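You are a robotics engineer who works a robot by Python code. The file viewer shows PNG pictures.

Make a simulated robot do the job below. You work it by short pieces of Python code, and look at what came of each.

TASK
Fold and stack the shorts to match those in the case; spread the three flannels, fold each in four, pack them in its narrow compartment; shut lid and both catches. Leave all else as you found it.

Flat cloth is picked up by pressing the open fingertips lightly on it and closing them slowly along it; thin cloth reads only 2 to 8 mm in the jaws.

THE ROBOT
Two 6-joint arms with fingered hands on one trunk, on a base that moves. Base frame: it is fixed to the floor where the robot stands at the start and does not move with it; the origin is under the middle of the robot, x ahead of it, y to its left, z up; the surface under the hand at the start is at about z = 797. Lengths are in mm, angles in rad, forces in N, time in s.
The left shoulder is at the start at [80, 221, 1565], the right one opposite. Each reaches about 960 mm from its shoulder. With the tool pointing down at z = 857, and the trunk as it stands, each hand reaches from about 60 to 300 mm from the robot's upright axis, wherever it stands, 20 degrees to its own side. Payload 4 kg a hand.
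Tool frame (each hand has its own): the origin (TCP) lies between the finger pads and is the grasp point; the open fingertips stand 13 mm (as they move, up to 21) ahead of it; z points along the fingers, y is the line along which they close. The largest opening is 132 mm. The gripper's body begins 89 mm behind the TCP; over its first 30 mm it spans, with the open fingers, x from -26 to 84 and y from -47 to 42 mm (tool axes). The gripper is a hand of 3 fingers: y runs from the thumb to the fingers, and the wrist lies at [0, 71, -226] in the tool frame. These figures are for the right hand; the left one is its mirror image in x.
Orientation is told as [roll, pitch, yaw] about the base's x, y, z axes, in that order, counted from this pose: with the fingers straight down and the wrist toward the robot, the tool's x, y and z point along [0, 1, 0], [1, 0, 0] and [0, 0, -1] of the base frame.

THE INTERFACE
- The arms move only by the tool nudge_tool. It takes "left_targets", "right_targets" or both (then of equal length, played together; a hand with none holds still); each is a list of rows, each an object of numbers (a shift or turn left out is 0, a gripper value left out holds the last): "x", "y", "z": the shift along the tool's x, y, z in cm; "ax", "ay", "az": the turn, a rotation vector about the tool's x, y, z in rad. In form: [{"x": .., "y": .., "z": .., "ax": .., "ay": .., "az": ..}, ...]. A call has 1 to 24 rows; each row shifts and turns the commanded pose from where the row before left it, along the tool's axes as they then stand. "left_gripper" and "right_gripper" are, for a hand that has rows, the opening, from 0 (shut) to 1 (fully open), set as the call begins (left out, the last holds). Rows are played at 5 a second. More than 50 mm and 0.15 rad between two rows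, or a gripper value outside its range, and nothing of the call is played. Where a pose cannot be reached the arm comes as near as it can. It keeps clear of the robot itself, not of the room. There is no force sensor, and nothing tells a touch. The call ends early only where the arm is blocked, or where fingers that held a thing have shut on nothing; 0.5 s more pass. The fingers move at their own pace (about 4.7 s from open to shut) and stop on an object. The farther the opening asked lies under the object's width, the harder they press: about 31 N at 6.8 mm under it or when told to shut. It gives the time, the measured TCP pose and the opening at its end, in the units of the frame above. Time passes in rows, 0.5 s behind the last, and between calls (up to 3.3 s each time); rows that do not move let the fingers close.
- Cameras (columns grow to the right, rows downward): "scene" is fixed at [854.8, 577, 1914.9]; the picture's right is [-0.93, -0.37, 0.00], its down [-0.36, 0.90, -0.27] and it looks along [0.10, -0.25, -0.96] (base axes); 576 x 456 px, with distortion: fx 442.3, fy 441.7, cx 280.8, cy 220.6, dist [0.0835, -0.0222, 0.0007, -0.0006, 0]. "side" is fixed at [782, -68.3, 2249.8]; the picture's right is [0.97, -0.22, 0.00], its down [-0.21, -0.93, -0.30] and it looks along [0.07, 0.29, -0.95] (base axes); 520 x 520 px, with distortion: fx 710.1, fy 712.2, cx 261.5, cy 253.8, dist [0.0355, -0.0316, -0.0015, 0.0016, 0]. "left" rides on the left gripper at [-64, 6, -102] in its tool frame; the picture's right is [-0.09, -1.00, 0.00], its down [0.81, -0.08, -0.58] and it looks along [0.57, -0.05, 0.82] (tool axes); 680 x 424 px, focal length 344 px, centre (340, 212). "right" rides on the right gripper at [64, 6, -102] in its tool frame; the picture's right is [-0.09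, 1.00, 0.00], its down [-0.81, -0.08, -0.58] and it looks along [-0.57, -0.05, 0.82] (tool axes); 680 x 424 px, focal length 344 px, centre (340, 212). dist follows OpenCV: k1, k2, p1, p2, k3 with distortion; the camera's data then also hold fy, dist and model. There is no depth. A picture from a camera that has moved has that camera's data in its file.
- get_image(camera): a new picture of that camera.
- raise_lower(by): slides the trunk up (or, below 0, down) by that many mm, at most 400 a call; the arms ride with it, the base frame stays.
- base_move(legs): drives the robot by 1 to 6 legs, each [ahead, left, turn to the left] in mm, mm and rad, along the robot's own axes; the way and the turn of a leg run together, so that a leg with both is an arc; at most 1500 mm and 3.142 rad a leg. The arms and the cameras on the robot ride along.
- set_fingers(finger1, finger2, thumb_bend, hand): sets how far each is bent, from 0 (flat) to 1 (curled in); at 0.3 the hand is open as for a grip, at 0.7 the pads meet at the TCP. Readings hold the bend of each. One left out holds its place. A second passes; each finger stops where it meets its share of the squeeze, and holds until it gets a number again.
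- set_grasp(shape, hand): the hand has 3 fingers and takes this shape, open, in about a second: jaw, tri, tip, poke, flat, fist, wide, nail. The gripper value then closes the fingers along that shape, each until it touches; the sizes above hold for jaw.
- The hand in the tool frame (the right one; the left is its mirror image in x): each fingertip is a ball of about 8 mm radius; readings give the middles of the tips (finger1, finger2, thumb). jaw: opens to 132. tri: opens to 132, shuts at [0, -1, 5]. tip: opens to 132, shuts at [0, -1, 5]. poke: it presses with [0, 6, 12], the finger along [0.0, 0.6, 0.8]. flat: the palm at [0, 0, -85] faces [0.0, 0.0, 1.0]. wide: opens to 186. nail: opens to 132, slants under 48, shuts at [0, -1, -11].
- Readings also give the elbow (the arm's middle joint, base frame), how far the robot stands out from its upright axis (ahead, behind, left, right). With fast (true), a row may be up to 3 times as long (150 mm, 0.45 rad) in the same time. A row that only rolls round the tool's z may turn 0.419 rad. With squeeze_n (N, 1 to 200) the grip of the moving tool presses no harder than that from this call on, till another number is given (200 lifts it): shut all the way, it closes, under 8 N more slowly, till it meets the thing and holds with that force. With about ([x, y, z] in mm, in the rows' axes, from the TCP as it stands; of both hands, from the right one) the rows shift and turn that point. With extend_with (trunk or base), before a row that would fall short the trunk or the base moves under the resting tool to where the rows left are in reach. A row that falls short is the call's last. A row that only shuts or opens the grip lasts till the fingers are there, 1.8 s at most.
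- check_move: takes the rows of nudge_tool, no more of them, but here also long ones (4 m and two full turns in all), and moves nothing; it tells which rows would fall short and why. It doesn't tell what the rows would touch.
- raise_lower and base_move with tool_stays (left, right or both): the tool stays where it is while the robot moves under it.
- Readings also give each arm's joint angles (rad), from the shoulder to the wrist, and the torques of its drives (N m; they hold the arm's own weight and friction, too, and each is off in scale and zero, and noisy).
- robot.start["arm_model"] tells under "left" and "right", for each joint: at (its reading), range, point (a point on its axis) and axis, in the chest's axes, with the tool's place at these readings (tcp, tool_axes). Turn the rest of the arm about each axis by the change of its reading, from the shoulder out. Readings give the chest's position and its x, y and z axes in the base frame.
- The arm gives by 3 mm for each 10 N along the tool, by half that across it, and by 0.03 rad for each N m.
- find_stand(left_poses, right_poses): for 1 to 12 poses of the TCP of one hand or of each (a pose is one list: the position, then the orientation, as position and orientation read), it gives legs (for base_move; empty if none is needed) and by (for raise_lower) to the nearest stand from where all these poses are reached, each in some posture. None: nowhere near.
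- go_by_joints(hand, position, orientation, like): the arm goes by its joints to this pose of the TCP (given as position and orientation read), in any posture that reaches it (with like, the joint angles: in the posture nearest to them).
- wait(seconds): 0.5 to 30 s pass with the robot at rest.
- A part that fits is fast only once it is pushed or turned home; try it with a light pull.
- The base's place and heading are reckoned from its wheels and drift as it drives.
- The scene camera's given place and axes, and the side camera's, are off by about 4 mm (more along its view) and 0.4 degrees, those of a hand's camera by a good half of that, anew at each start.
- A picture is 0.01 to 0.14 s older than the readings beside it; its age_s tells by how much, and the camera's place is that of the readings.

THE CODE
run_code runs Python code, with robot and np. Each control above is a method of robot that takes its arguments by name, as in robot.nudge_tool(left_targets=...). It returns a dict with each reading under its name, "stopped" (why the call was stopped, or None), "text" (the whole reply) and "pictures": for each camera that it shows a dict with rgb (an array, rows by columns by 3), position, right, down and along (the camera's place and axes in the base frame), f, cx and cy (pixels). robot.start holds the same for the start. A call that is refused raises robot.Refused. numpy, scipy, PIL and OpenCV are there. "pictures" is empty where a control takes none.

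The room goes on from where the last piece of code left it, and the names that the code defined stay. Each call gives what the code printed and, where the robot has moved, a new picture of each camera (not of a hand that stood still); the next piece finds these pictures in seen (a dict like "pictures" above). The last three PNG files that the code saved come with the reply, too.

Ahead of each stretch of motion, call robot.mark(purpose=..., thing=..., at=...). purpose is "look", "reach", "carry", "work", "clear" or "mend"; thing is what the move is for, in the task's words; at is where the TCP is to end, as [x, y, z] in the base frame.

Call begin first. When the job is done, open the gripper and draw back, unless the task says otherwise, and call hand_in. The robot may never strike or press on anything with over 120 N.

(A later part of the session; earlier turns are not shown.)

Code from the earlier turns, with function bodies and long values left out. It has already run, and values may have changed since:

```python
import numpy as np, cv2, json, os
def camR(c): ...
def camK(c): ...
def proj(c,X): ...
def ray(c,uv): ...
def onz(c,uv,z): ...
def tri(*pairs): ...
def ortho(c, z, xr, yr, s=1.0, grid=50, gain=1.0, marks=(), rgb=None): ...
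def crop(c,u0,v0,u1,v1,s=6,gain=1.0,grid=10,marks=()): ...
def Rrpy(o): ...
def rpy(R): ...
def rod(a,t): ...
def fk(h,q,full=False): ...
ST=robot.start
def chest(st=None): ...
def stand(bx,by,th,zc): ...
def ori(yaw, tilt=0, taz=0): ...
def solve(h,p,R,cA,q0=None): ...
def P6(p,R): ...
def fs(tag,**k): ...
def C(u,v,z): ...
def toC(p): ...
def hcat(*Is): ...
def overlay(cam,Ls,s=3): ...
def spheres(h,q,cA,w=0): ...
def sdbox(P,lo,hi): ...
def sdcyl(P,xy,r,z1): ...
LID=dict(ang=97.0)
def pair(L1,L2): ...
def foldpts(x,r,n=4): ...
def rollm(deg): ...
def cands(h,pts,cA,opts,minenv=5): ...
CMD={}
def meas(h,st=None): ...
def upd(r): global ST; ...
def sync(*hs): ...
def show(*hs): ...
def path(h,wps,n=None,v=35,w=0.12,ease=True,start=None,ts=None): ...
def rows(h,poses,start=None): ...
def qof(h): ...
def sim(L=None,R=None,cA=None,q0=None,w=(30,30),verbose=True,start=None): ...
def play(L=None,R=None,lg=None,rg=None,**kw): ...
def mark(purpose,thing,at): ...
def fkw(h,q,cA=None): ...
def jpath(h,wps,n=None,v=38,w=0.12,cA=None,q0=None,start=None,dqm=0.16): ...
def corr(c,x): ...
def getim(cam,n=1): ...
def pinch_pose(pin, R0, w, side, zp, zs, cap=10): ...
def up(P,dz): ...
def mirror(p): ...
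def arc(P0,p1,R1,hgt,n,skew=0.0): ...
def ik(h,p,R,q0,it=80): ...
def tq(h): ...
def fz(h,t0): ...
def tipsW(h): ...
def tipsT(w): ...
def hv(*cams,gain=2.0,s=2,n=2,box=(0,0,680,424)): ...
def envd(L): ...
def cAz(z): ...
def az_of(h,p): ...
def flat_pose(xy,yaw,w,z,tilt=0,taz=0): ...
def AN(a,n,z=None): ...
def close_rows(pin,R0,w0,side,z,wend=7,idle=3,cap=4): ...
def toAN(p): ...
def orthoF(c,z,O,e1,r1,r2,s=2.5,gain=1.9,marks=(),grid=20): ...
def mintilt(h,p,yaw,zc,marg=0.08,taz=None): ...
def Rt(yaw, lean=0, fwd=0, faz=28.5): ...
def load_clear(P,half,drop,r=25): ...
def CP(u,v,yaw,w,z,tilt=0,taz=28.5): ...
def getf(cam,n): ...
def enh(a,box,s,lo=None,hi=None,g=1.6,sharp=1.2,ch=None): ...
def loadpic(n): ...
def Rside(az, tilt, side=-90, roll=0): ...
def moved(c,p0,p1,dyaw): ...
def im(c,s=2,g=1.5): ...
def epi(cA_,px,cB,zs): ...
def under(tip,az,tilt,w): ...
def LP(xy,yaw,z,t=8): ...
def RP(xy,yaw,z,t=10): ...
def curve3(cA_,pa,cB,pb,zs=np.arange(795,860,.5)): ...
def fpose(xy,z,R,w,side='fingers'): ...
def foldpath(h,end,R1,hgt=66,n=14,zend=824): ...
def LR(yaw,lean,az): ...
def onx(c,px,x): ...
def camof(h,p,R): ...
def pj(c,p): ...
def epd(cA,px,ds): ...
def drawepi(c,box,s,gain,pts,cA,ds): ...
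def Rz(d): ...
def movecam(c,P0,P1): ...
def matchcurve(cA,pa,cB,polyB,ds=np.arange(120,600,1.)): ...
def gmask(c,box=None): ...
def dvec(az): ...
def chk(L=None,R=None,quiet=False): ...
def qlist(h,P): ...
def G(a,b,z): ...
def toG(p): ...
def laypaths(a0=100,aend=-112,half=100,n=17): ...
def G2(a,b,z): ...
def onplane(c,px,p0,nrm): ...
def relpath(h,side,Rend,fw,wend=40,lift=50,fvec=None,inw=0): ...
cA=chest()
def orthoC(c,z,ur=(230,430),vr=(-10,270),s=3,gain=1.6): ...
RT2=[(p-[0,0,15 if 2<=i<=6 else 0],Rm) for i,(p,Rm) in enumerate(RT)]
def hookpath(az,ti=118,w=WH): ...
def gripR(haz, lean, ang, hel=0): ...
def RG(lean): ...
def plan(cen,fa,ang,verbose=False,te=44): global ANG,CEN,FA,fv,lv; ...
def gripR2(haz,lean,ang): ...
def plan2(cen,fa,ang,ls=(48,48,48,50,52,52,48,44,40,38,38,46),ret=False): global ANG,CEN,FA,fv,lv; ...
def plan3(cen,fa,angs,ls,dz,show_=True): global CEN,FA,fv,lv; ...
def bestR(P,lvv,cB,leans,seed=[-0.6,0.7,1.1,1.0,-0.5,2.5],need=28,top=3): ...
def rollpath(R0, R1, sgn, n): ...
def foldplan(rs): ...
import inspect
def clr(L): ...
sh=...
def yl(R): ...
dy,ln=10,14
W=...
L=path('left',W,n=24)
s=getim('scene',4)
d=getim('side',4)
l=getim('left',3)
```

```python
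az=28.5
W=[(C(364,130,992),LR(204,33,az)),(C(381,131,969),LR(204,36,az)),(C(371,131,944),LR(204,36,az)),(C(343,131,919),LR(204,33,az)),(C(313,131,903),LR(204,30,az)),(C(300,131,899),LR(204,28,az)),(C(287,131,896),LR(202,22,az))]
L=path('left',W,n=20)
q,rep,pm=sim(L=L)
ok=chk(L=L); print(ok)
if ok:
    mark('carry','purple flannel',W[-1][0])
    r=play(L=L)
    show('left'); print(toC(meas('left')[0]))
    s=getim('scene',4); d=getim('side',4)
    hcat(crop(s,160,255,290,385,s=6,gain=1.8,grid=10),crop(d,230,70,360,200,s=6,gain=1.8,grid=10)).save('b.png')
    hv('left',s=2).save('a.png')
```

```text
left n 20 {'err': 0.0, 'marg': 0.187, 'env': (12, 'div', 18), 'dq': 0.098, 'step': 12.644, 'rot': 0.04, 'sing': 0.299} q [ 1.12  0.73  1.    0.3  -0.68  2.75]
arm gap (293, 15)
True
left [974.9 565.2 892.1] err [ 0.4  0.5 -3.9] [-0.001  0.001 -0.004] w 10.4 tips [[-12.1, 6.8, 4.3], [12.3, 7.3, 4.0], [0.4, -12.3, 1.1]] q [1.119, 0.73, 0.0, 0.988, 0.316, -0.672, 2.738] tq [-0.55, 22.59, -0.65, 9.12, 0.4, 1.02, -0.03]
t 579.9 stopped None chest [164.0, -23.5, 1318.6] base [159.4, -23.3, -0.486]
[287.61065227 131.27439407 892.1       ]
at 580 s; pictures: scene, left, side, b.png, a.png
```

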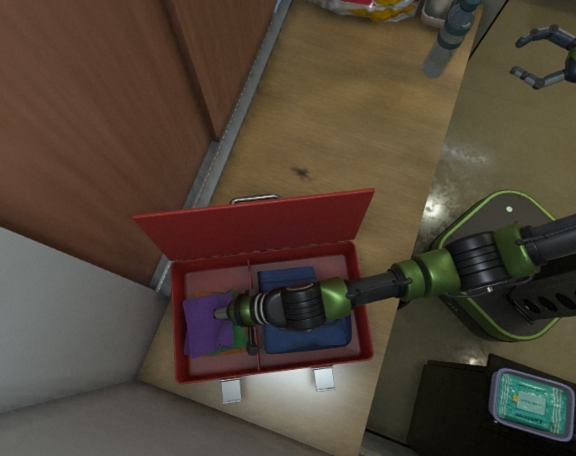

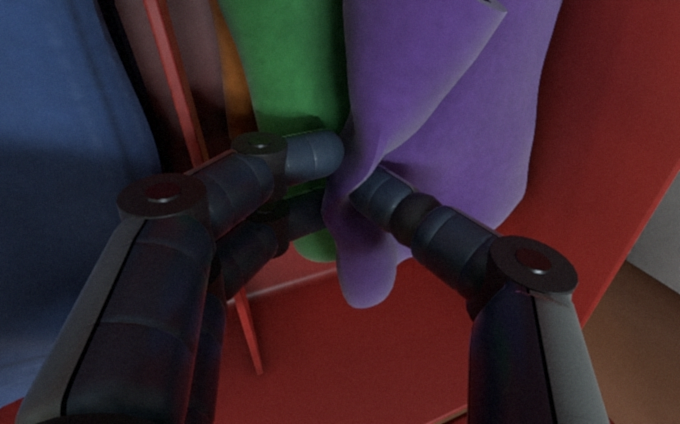

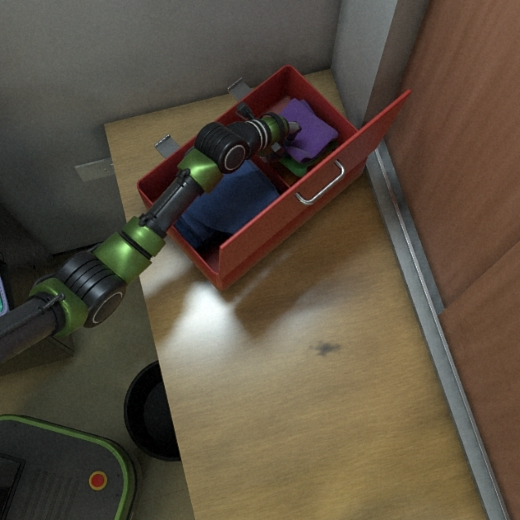

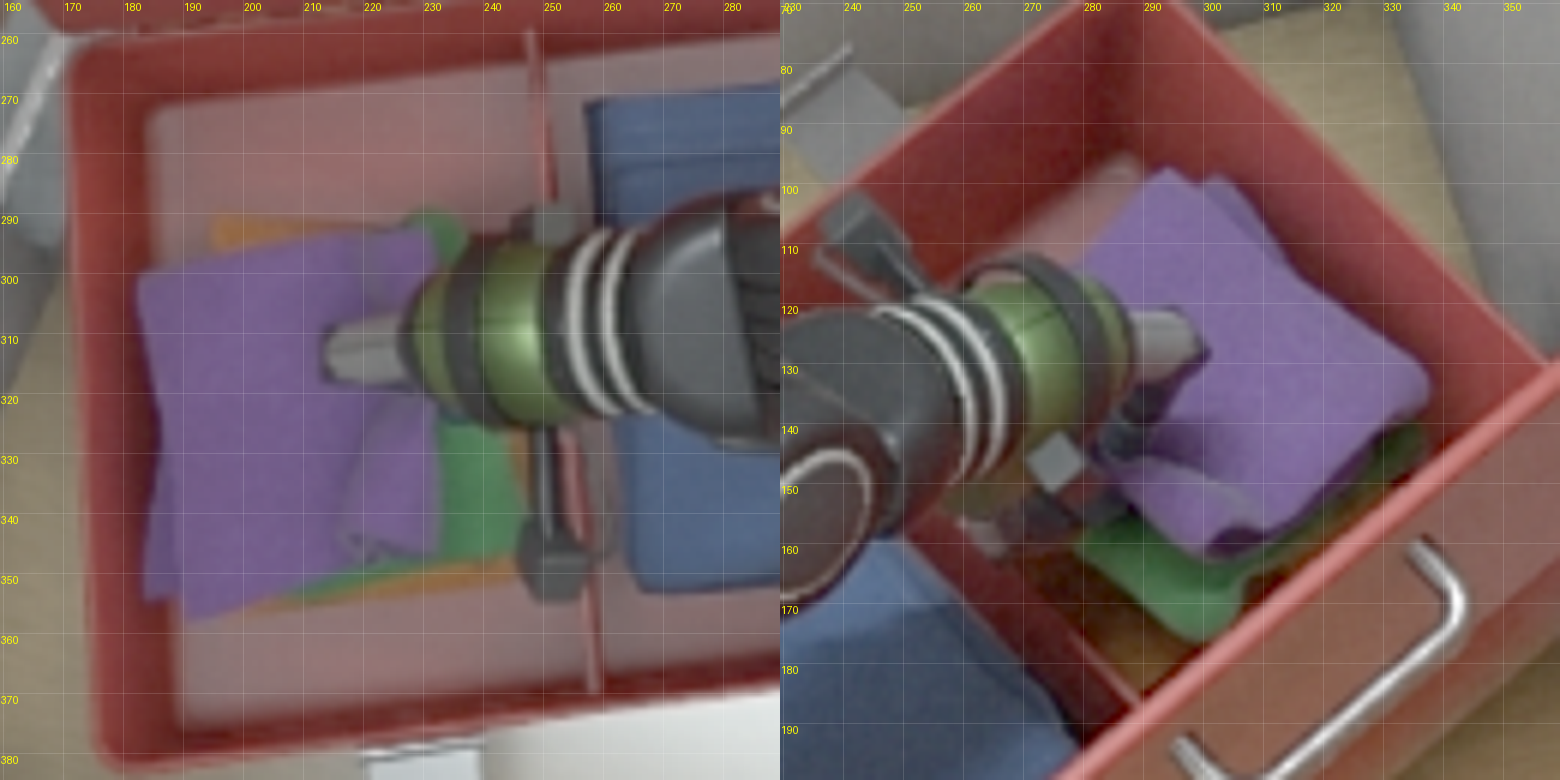

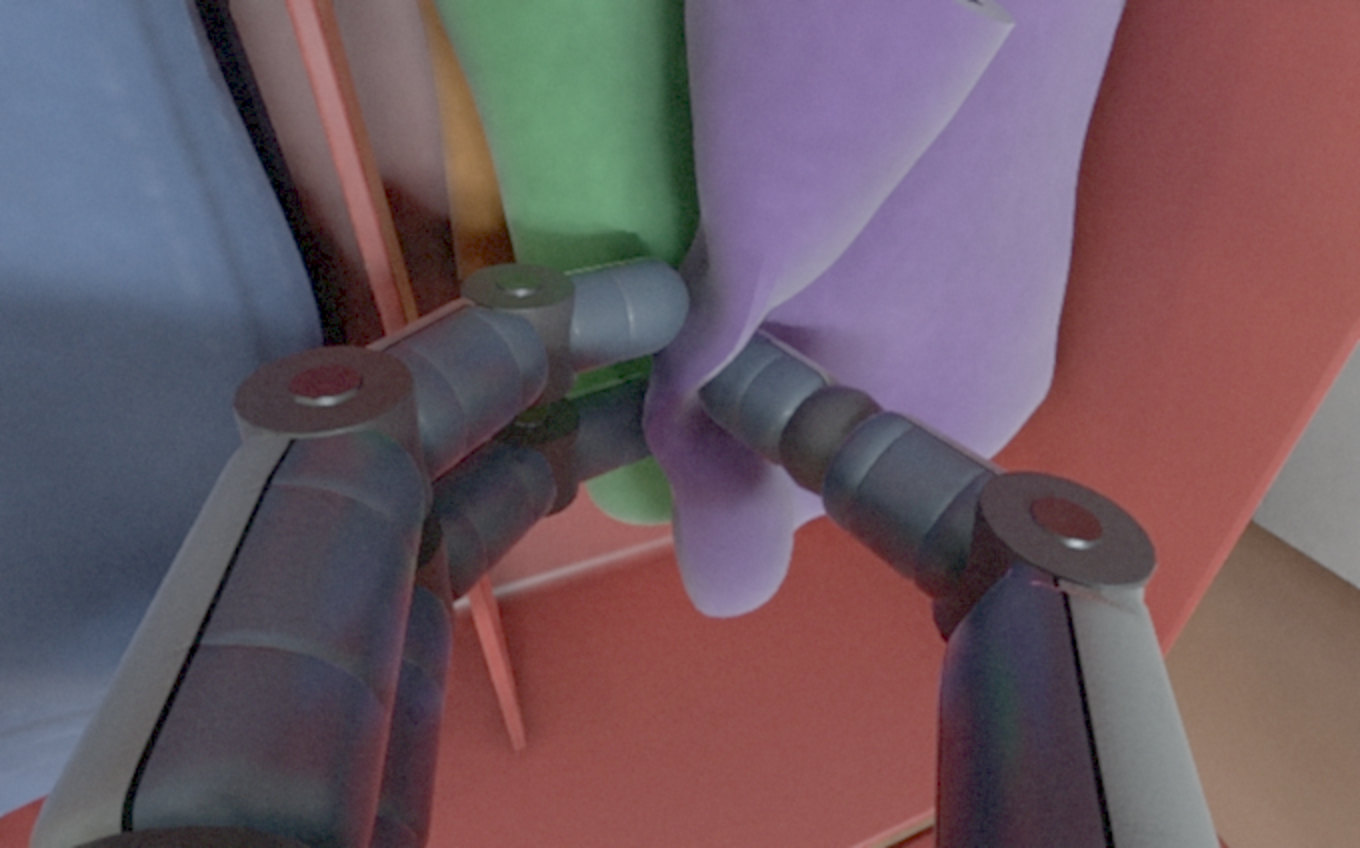

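```python
L=path('left',[(C(276,131,896),LR(202,23,az))],n=3)
q,rep,pm=sim(L=L)
assert chk(L=L)
mark('carry','purple flannel',L[-1][0])
r=play(L=L)
show('left'); print(toC(meas('left')[0]))
s=getim('scene',4); d=getim('side',4)
hcat(crop(s,160,255,290,385,s=6,gain=1.8,grid=10),crop(d,230,70,360,200,s=6,gain=1.8,grid=10)).save('b.png')
hv('left',s=2).save('a.png')
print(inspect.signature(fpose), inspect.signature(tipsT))
```

```text
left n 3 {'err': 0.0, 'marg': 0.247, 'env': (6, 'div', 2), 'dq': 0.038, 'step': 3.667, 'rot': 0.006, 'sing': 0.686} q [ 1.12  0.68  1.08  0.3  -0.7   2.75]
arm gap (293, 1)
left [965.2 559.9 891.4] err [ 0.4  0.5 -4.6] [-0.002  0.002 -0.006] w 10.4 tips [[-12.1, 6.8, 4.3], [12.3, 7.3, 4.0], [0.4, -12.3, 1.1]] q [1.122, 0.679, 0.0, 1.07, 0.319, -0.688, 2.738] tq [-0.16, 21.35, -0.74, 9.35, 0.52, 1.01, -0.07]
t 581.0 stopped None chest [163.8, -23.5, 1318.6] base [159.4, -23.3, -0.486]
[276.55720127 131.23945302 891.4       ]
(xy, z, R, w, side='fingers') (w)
at 581 s; pictures: scene, left, side, b.png, a.png
```

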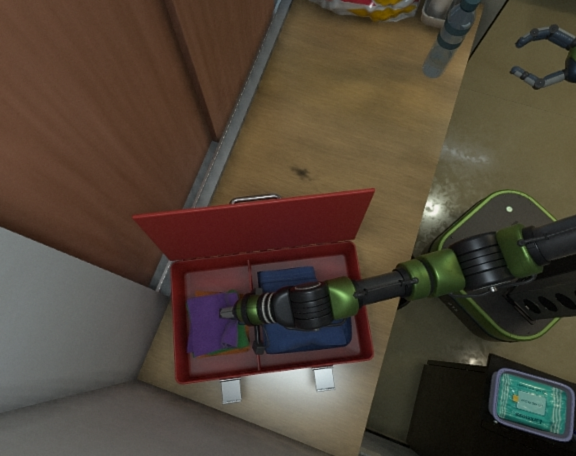

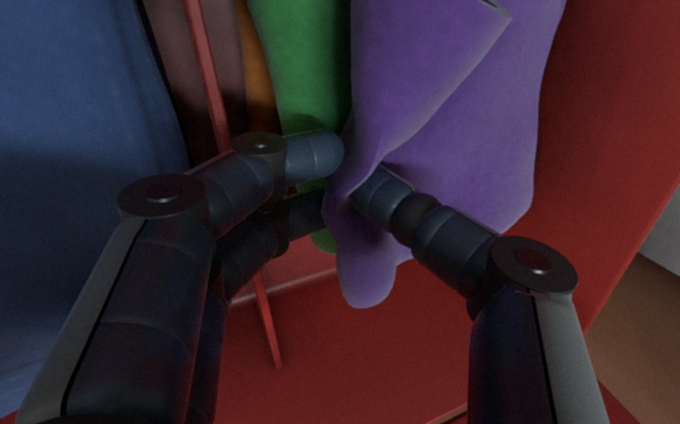

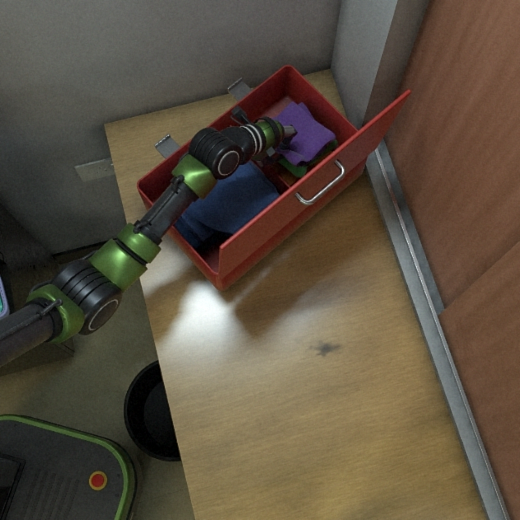

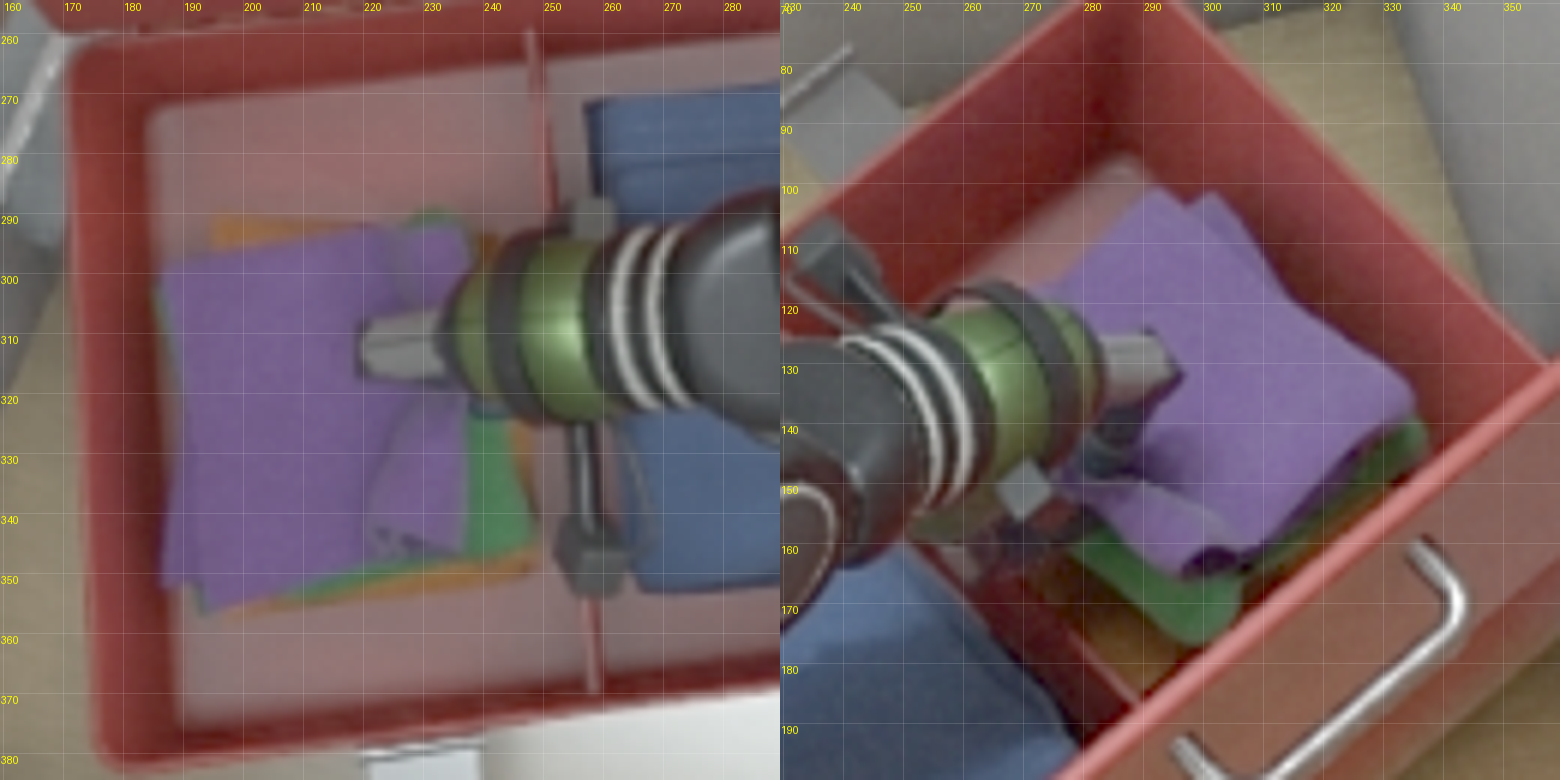

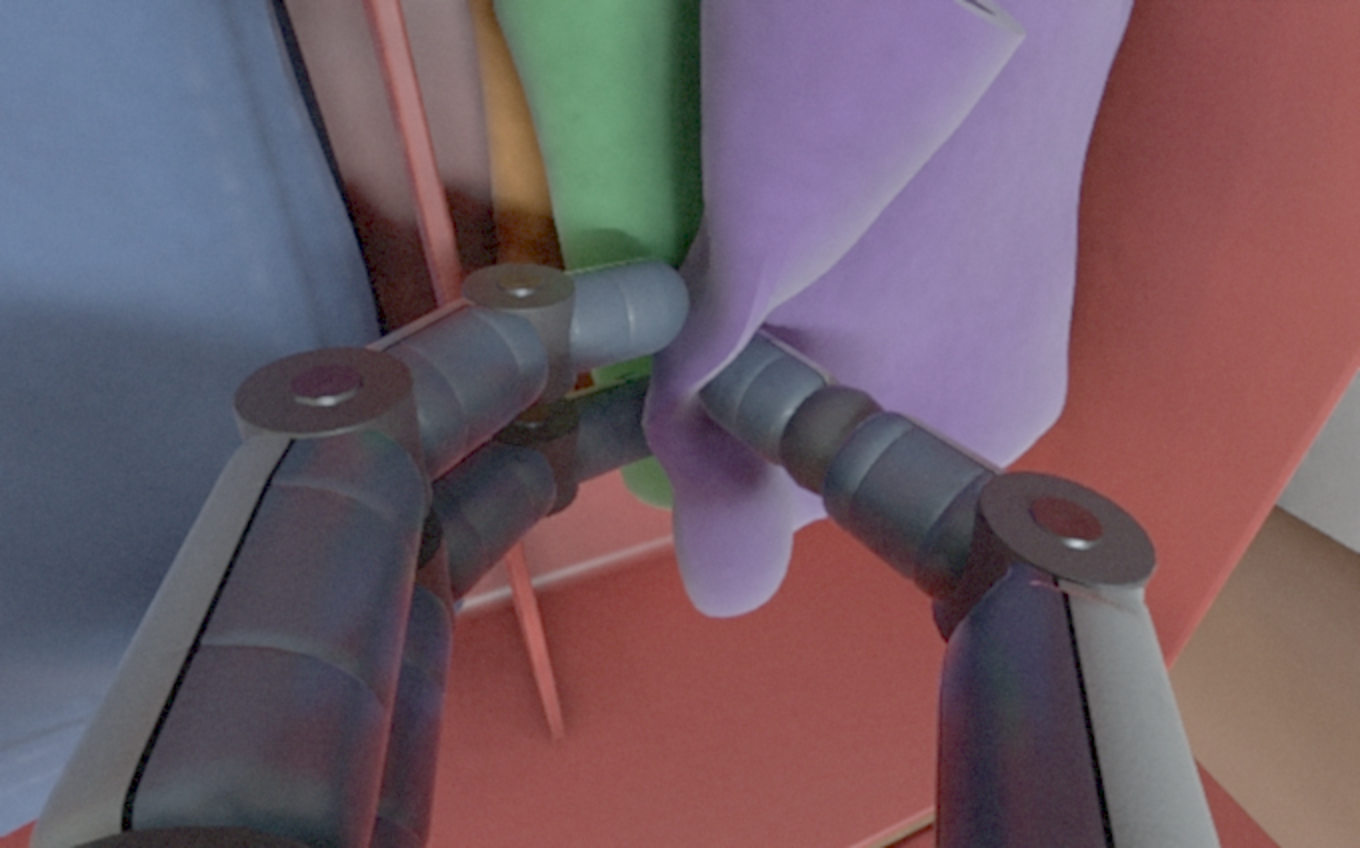

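```python
p0,R0=CMD['left'][0].copy(),CMD['left'][1].copy()
U=C(1,0,0)-C(0,0,0)
f0=np.mean(np.array(tipsT(10))[:2],0)
L=[]
for w,du,dz in [(10,0,0),(15,-1,1),(22,-2,2),(28,-3,4),(32,-4,9),(32,-5,22),(32,-8,45),(32,-18,72),(32,-40,98),(32,-65,112)]:
    f=np.mean(np.array(tipsT(w))[:2],0)
    L.append((p0-R0@(f-f0)+U*du+[0,0,dz],R0))
print([np.round(toC(p)).tolist() for p,R in L])
q,rep,pm=sim(L=L,w=(32,40))
assert chk(L=L)
mark('clear','purple flannel',L[-1][0])
r=play(L=L,lg=32)
show('left'); print(toC(meas('left')[0]))
s=getim('scene',4); d=getim('side',4)
hcat(crop(s,160,255,290,385,s=6,gain=1.8,grid=10),crop(d,230,70,360,200,s=6,gain=1.8,grid=10)).save('b.png')
hv('left',s=2).save('a.png')
```

```text
[[276.0, 131.0, 896.0], [277.0, 131.0, 898.0], [279.0, 130.0, 900.0], [281.0, 130.0, 903.0], [282.0, 130.0, 909.0], [281.0, 130.0, 922.0], [278.0, 130.0, 945.0], [268.0, 130.0, 972.0], [246.0, 130.0, 998.0], [221.0, 130.0, 1012.0]]
left n 10 {'err': 0.0, 'marg': 0.125, 'env': (5, 'div', 0), 'dq': 0.143, 'step': 34.059, 'rot': 0.0, 'sing': 0.695} q [ 1.13  0.62  1.54  0.23 -1.09  2.88]
arm gap (291, 9)
left [ 917.4  532.8 1007.9] err [ 0.3  0.7 -4.4] [-0.002  0.002 -0.005] w 32.8 tips [[-11.9, 23.9, 5.0], [11.5, 23.7, 5.9], [0.8, -25.0, 4.0]] q [1.134, 0.614, 0.0, 1.539, 0.239, -1.079, 2.869] tq [0.01, 20.73, -0.85, 8.75, 0.36, 0.92, 0.0]
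t 584.3 stopped None chest [163.8, -23.6, 1318.6] base [159.3, -23.3, -0.486]
[ 221.6192632   130.20361461 1007.9       ]
at 584 s; pictures: scene, left, side, b.png, a.png
```

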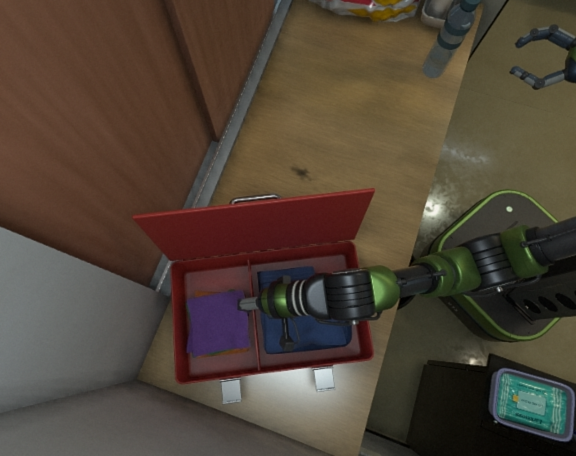

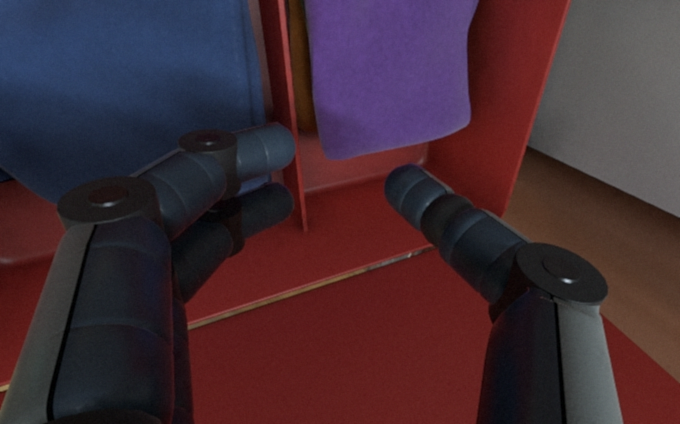

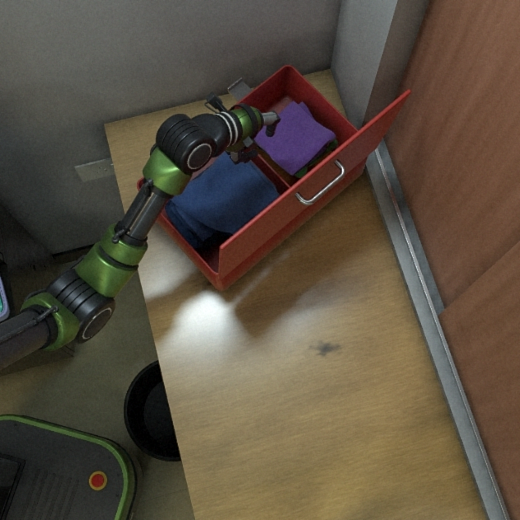

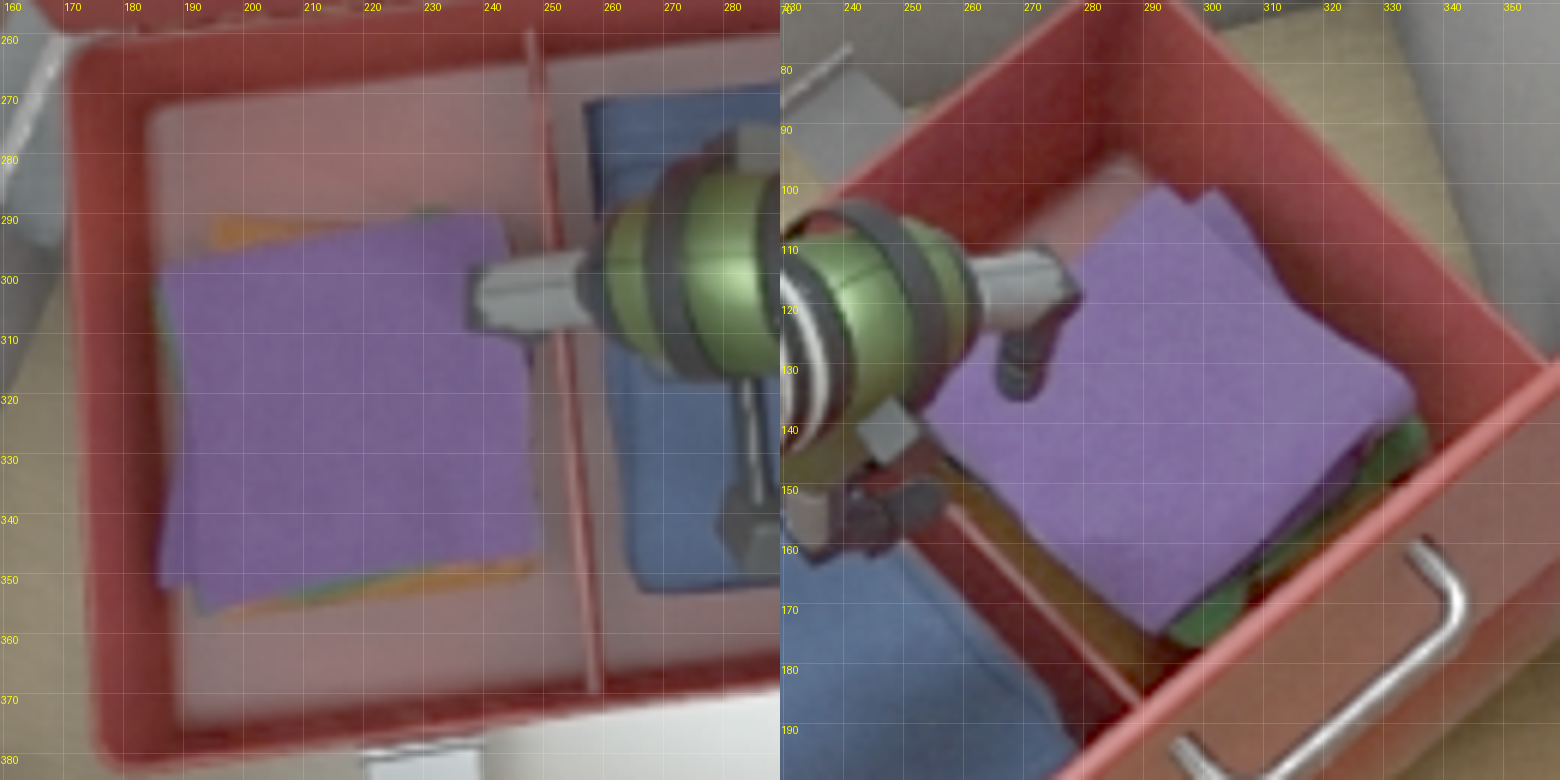

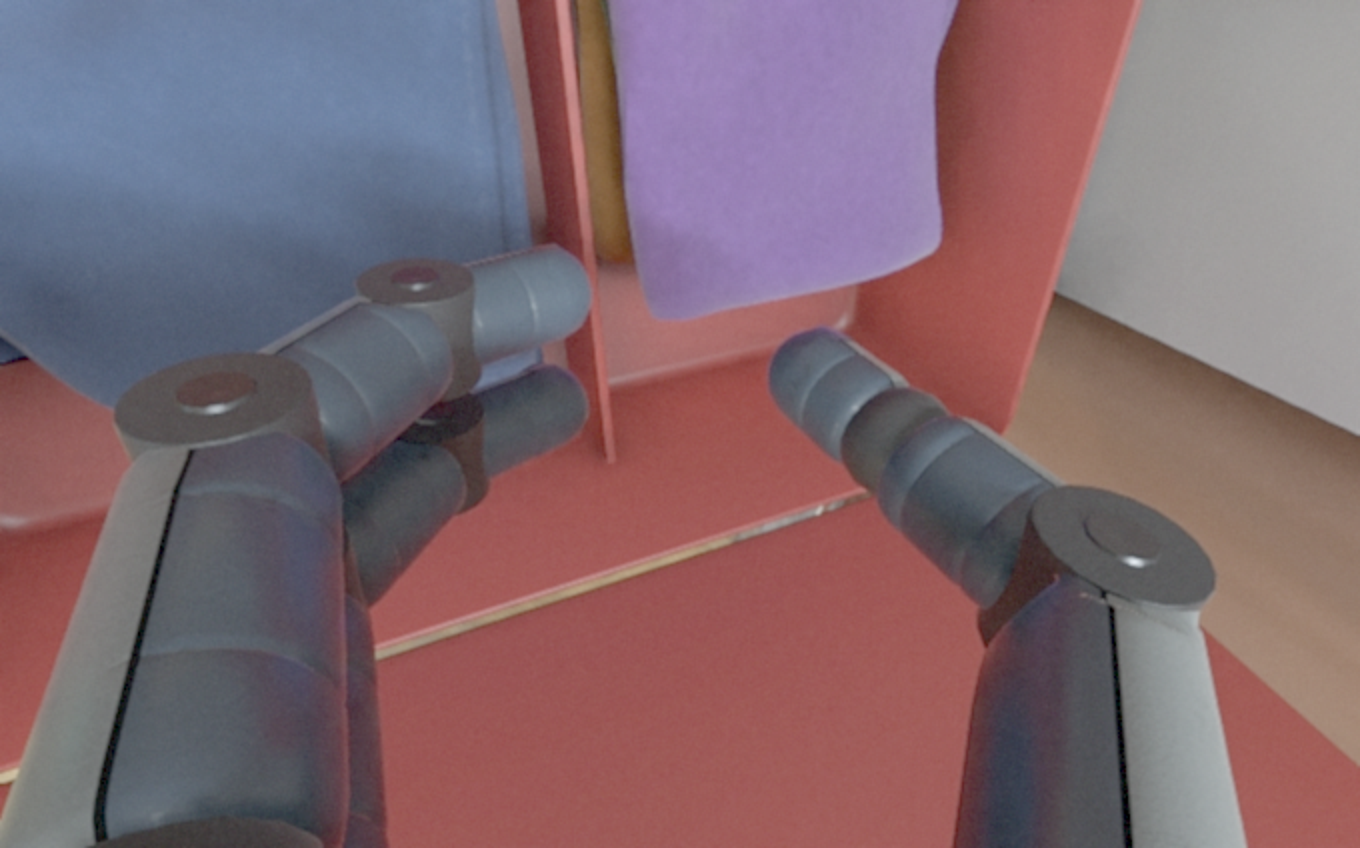

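```python
s=getim('scene',6); d=getim('side',6)
hcat(crop(s,222,185,292,215,s=12,gain=1.6,grid=5),crop(d,288,150,352,212,s=12,gain=1.6,grid=5)).save('a.png')
hcat(crop(s,212,370,252,412,s=14,gain=1.0,grid=5),crop(d,220,70,260,112,s=14,gain=1.5,grid=5)).save('b.png')
hcat(crop(s,304,356,344,398,s=14,gain=1.0,grid=5),crop(d,146,126,186,168,s=14,gain=1.5,grid=5)).save('c.png')
print(LID); print(ST.keys()); print(cA() if callable(cA) else cA)
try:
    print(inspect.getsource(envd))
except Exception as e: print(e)
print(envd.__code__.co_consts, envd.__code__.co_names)
```

```text
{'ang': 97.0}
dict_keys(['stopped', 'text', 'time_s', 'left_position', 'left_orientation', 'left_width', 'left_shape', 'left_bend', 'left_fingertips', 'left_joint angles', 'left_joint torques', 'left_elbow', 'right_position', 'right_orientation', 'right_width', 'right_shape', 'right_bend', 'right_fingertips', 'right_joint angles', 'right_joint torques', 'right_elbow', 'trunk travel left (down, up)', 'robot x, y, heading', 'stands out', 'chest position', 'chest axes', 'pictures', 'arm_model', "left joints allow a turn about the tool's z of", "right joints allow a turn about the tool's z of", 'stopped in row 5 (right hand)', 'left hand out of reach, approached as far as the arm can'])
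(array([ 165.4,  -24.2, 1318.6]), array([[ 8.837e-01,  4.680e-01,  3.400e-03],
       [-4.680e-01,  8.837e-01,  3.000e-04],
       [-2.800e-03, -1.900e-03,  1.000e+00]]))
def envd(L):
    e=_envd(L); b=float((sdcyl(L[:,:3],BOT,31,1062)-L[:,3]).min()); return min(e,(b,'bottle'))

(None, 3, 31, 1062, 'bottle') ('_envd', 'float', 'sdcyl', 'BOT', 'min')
at 584 s; pictures: a.png, b.png, c.png
```

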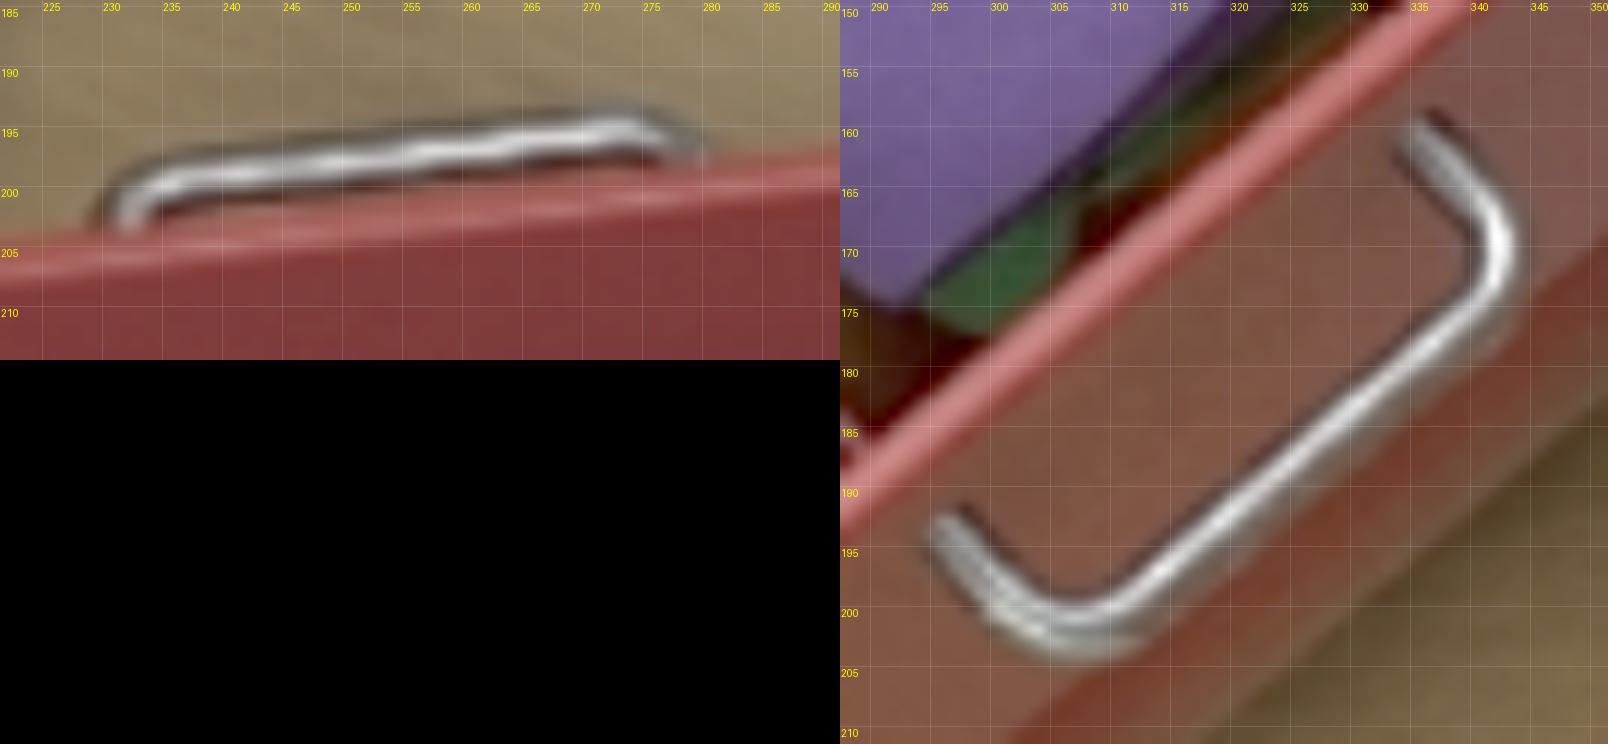

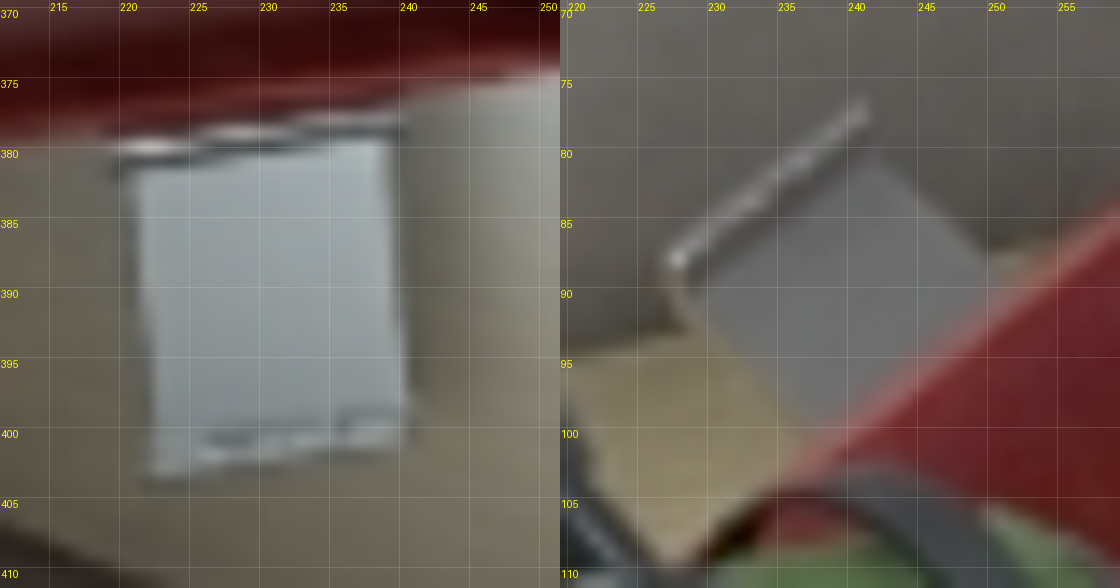

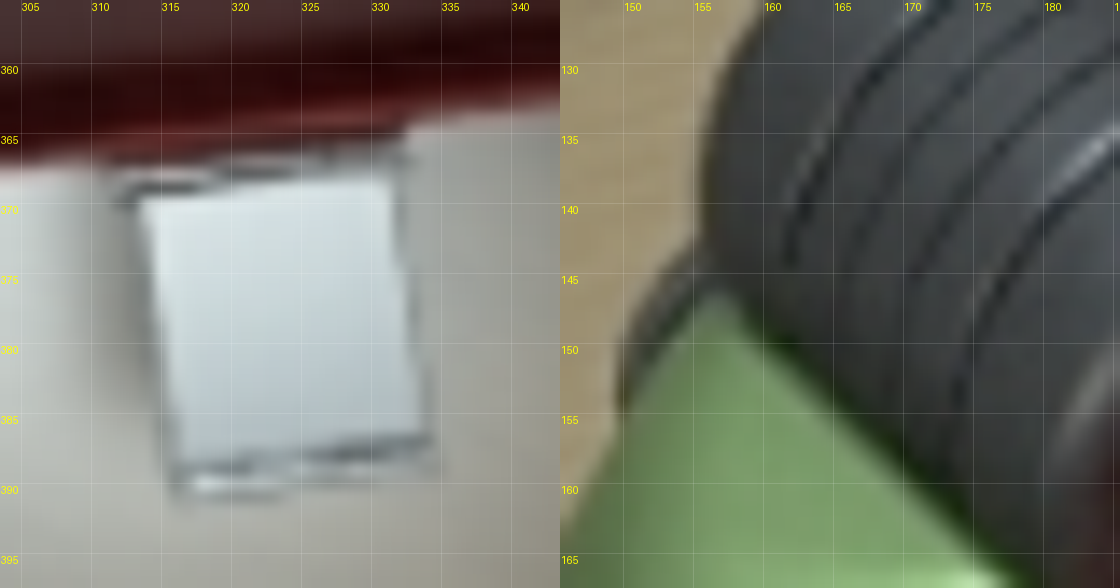

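```python
for nm,a_,b_ in [('handle near corner',(278.0,195.2),(306.3,204.8)),('handle far corner',(231.5,199.7),(346.3,171.3)),
                 ('far catch lip near top',(240.3,400.6),(227.8,88.0)),('far catch lip far top',(222,403.2),(241.2,77.5)),('far catch plate near end',(240.3,399),(229,92)),]:
    P,e=tri((s,a_),(d,b_)); print(nm,np.round(toC(P),1),np.round(P),e)
hcat(crop(s,125,205,165,245,s=12,gain=1.6,grid=5),crop(d,385,80,425,120,s=12,gain=1.6,grid=5)).save('a.png')
hcat(crop(s,345,180,385,260,s=12,gain=1.6,grid=5),crop(d,200,230,250,300,s=12,gain=1.6,grid=5)).save('b.png')
```

```text
handle near corner [ 164.   -59.5 1136.6] [ 957.  339. 1137.] [0.7, 0.7]
handle far corner [ 251.8  -60.3 1142.1] [1035.  380. 1142.] [1.4, 1.4]
far catch lip near top [291.2 306.5 902.8] [894. 721. 903.] [0.1, 0.1]
far catch lip far top [329.7 306.9 901.9] [928. 740. 902.] [0.1, 0.1]
far catch plate near end [292.5 305.1 886.8] [896. 720. 887.] [0.0, 0.0]
at 584 s; pictures: a.png, b.png
```

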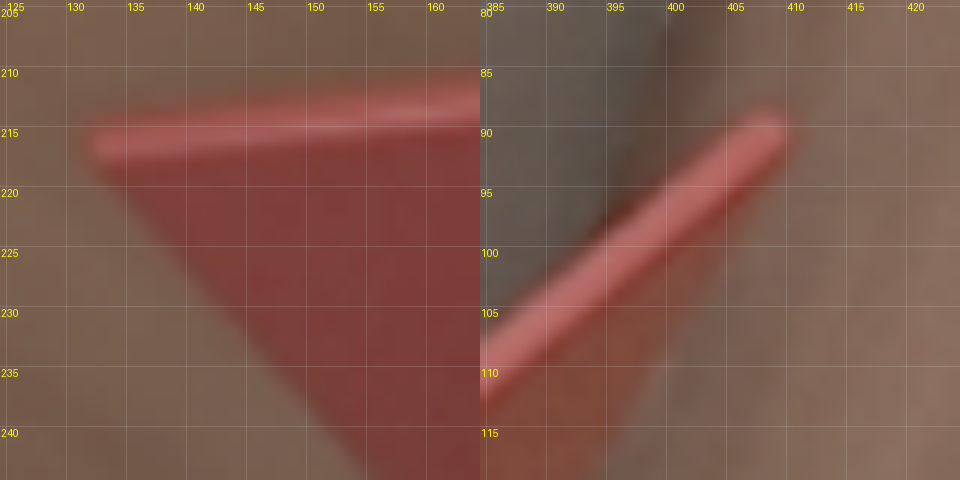

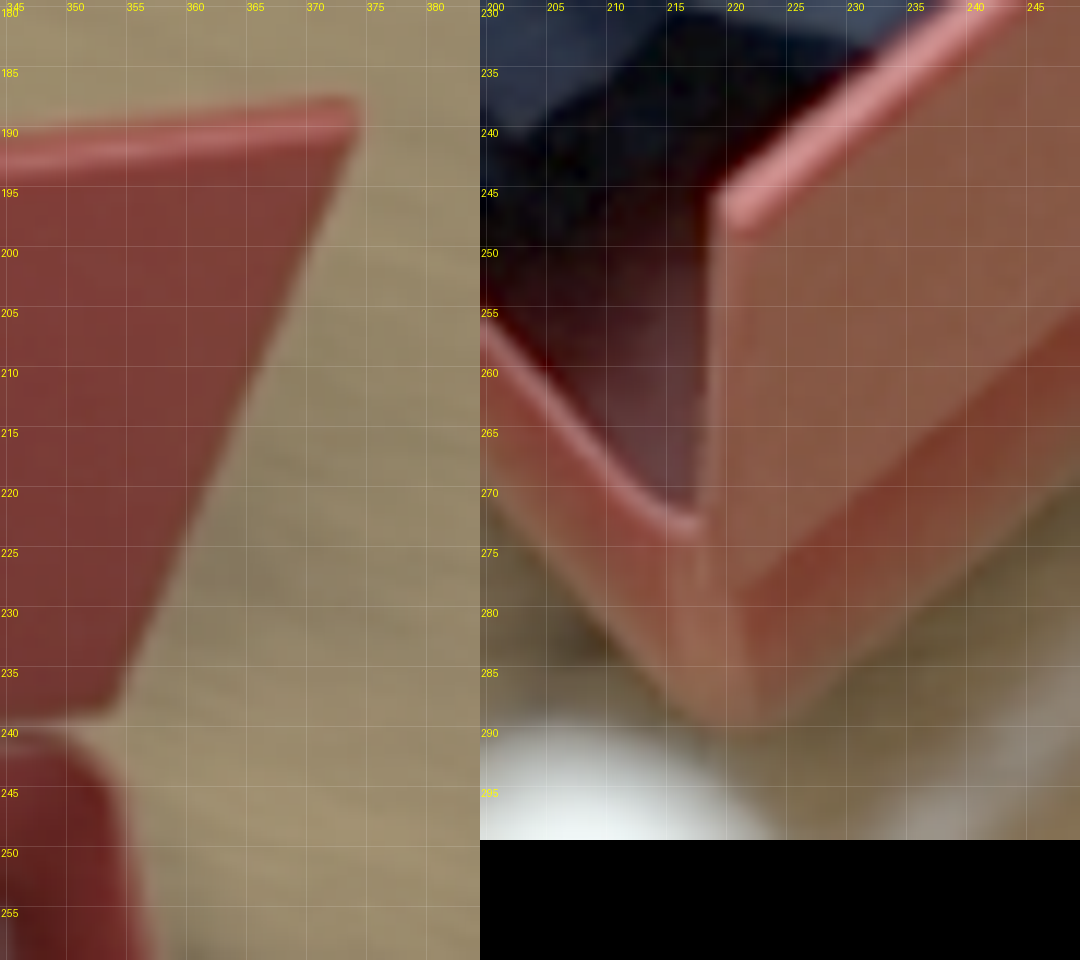

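```python
for nm,a_,b_ in [('near top',(374.6,189.0),(219.8,247.6)),('far top',(131.7,216.3),(409.9,89.7)),('near bottom',(353.8,238.7),(219.6,277.8))]:
    P,e=tri((s,a_),(d,b_)); print(nm,np.round(toC(P),1),np.round(P),e)
l=getim('left',6)
crop(l,280,215,460,310,s=8,gain=2.5,grid=10).save('a.png')
crop(s,160,232,270,272,s=14,gain=2.2,grid=5).save('b.png')
crop(s,255,228,365,262,s=14,gain=2.2,grid=5).save('c.png')
```

```text
near top [  -2.1  -33.9 1185.8] [ 799.  282. 1186.] [0.0, 0.0]
far top [ 417.7  -35.3 1186.2] [1169.  481. 1186.] [0.1, 0.1]
near bottom [ 7.000e-01 -5.800e+00  9.278e+02] [788. 308. 928.] [1.3, 1.3]
at 584 s; pictures: a.png, b.png, c.png
```

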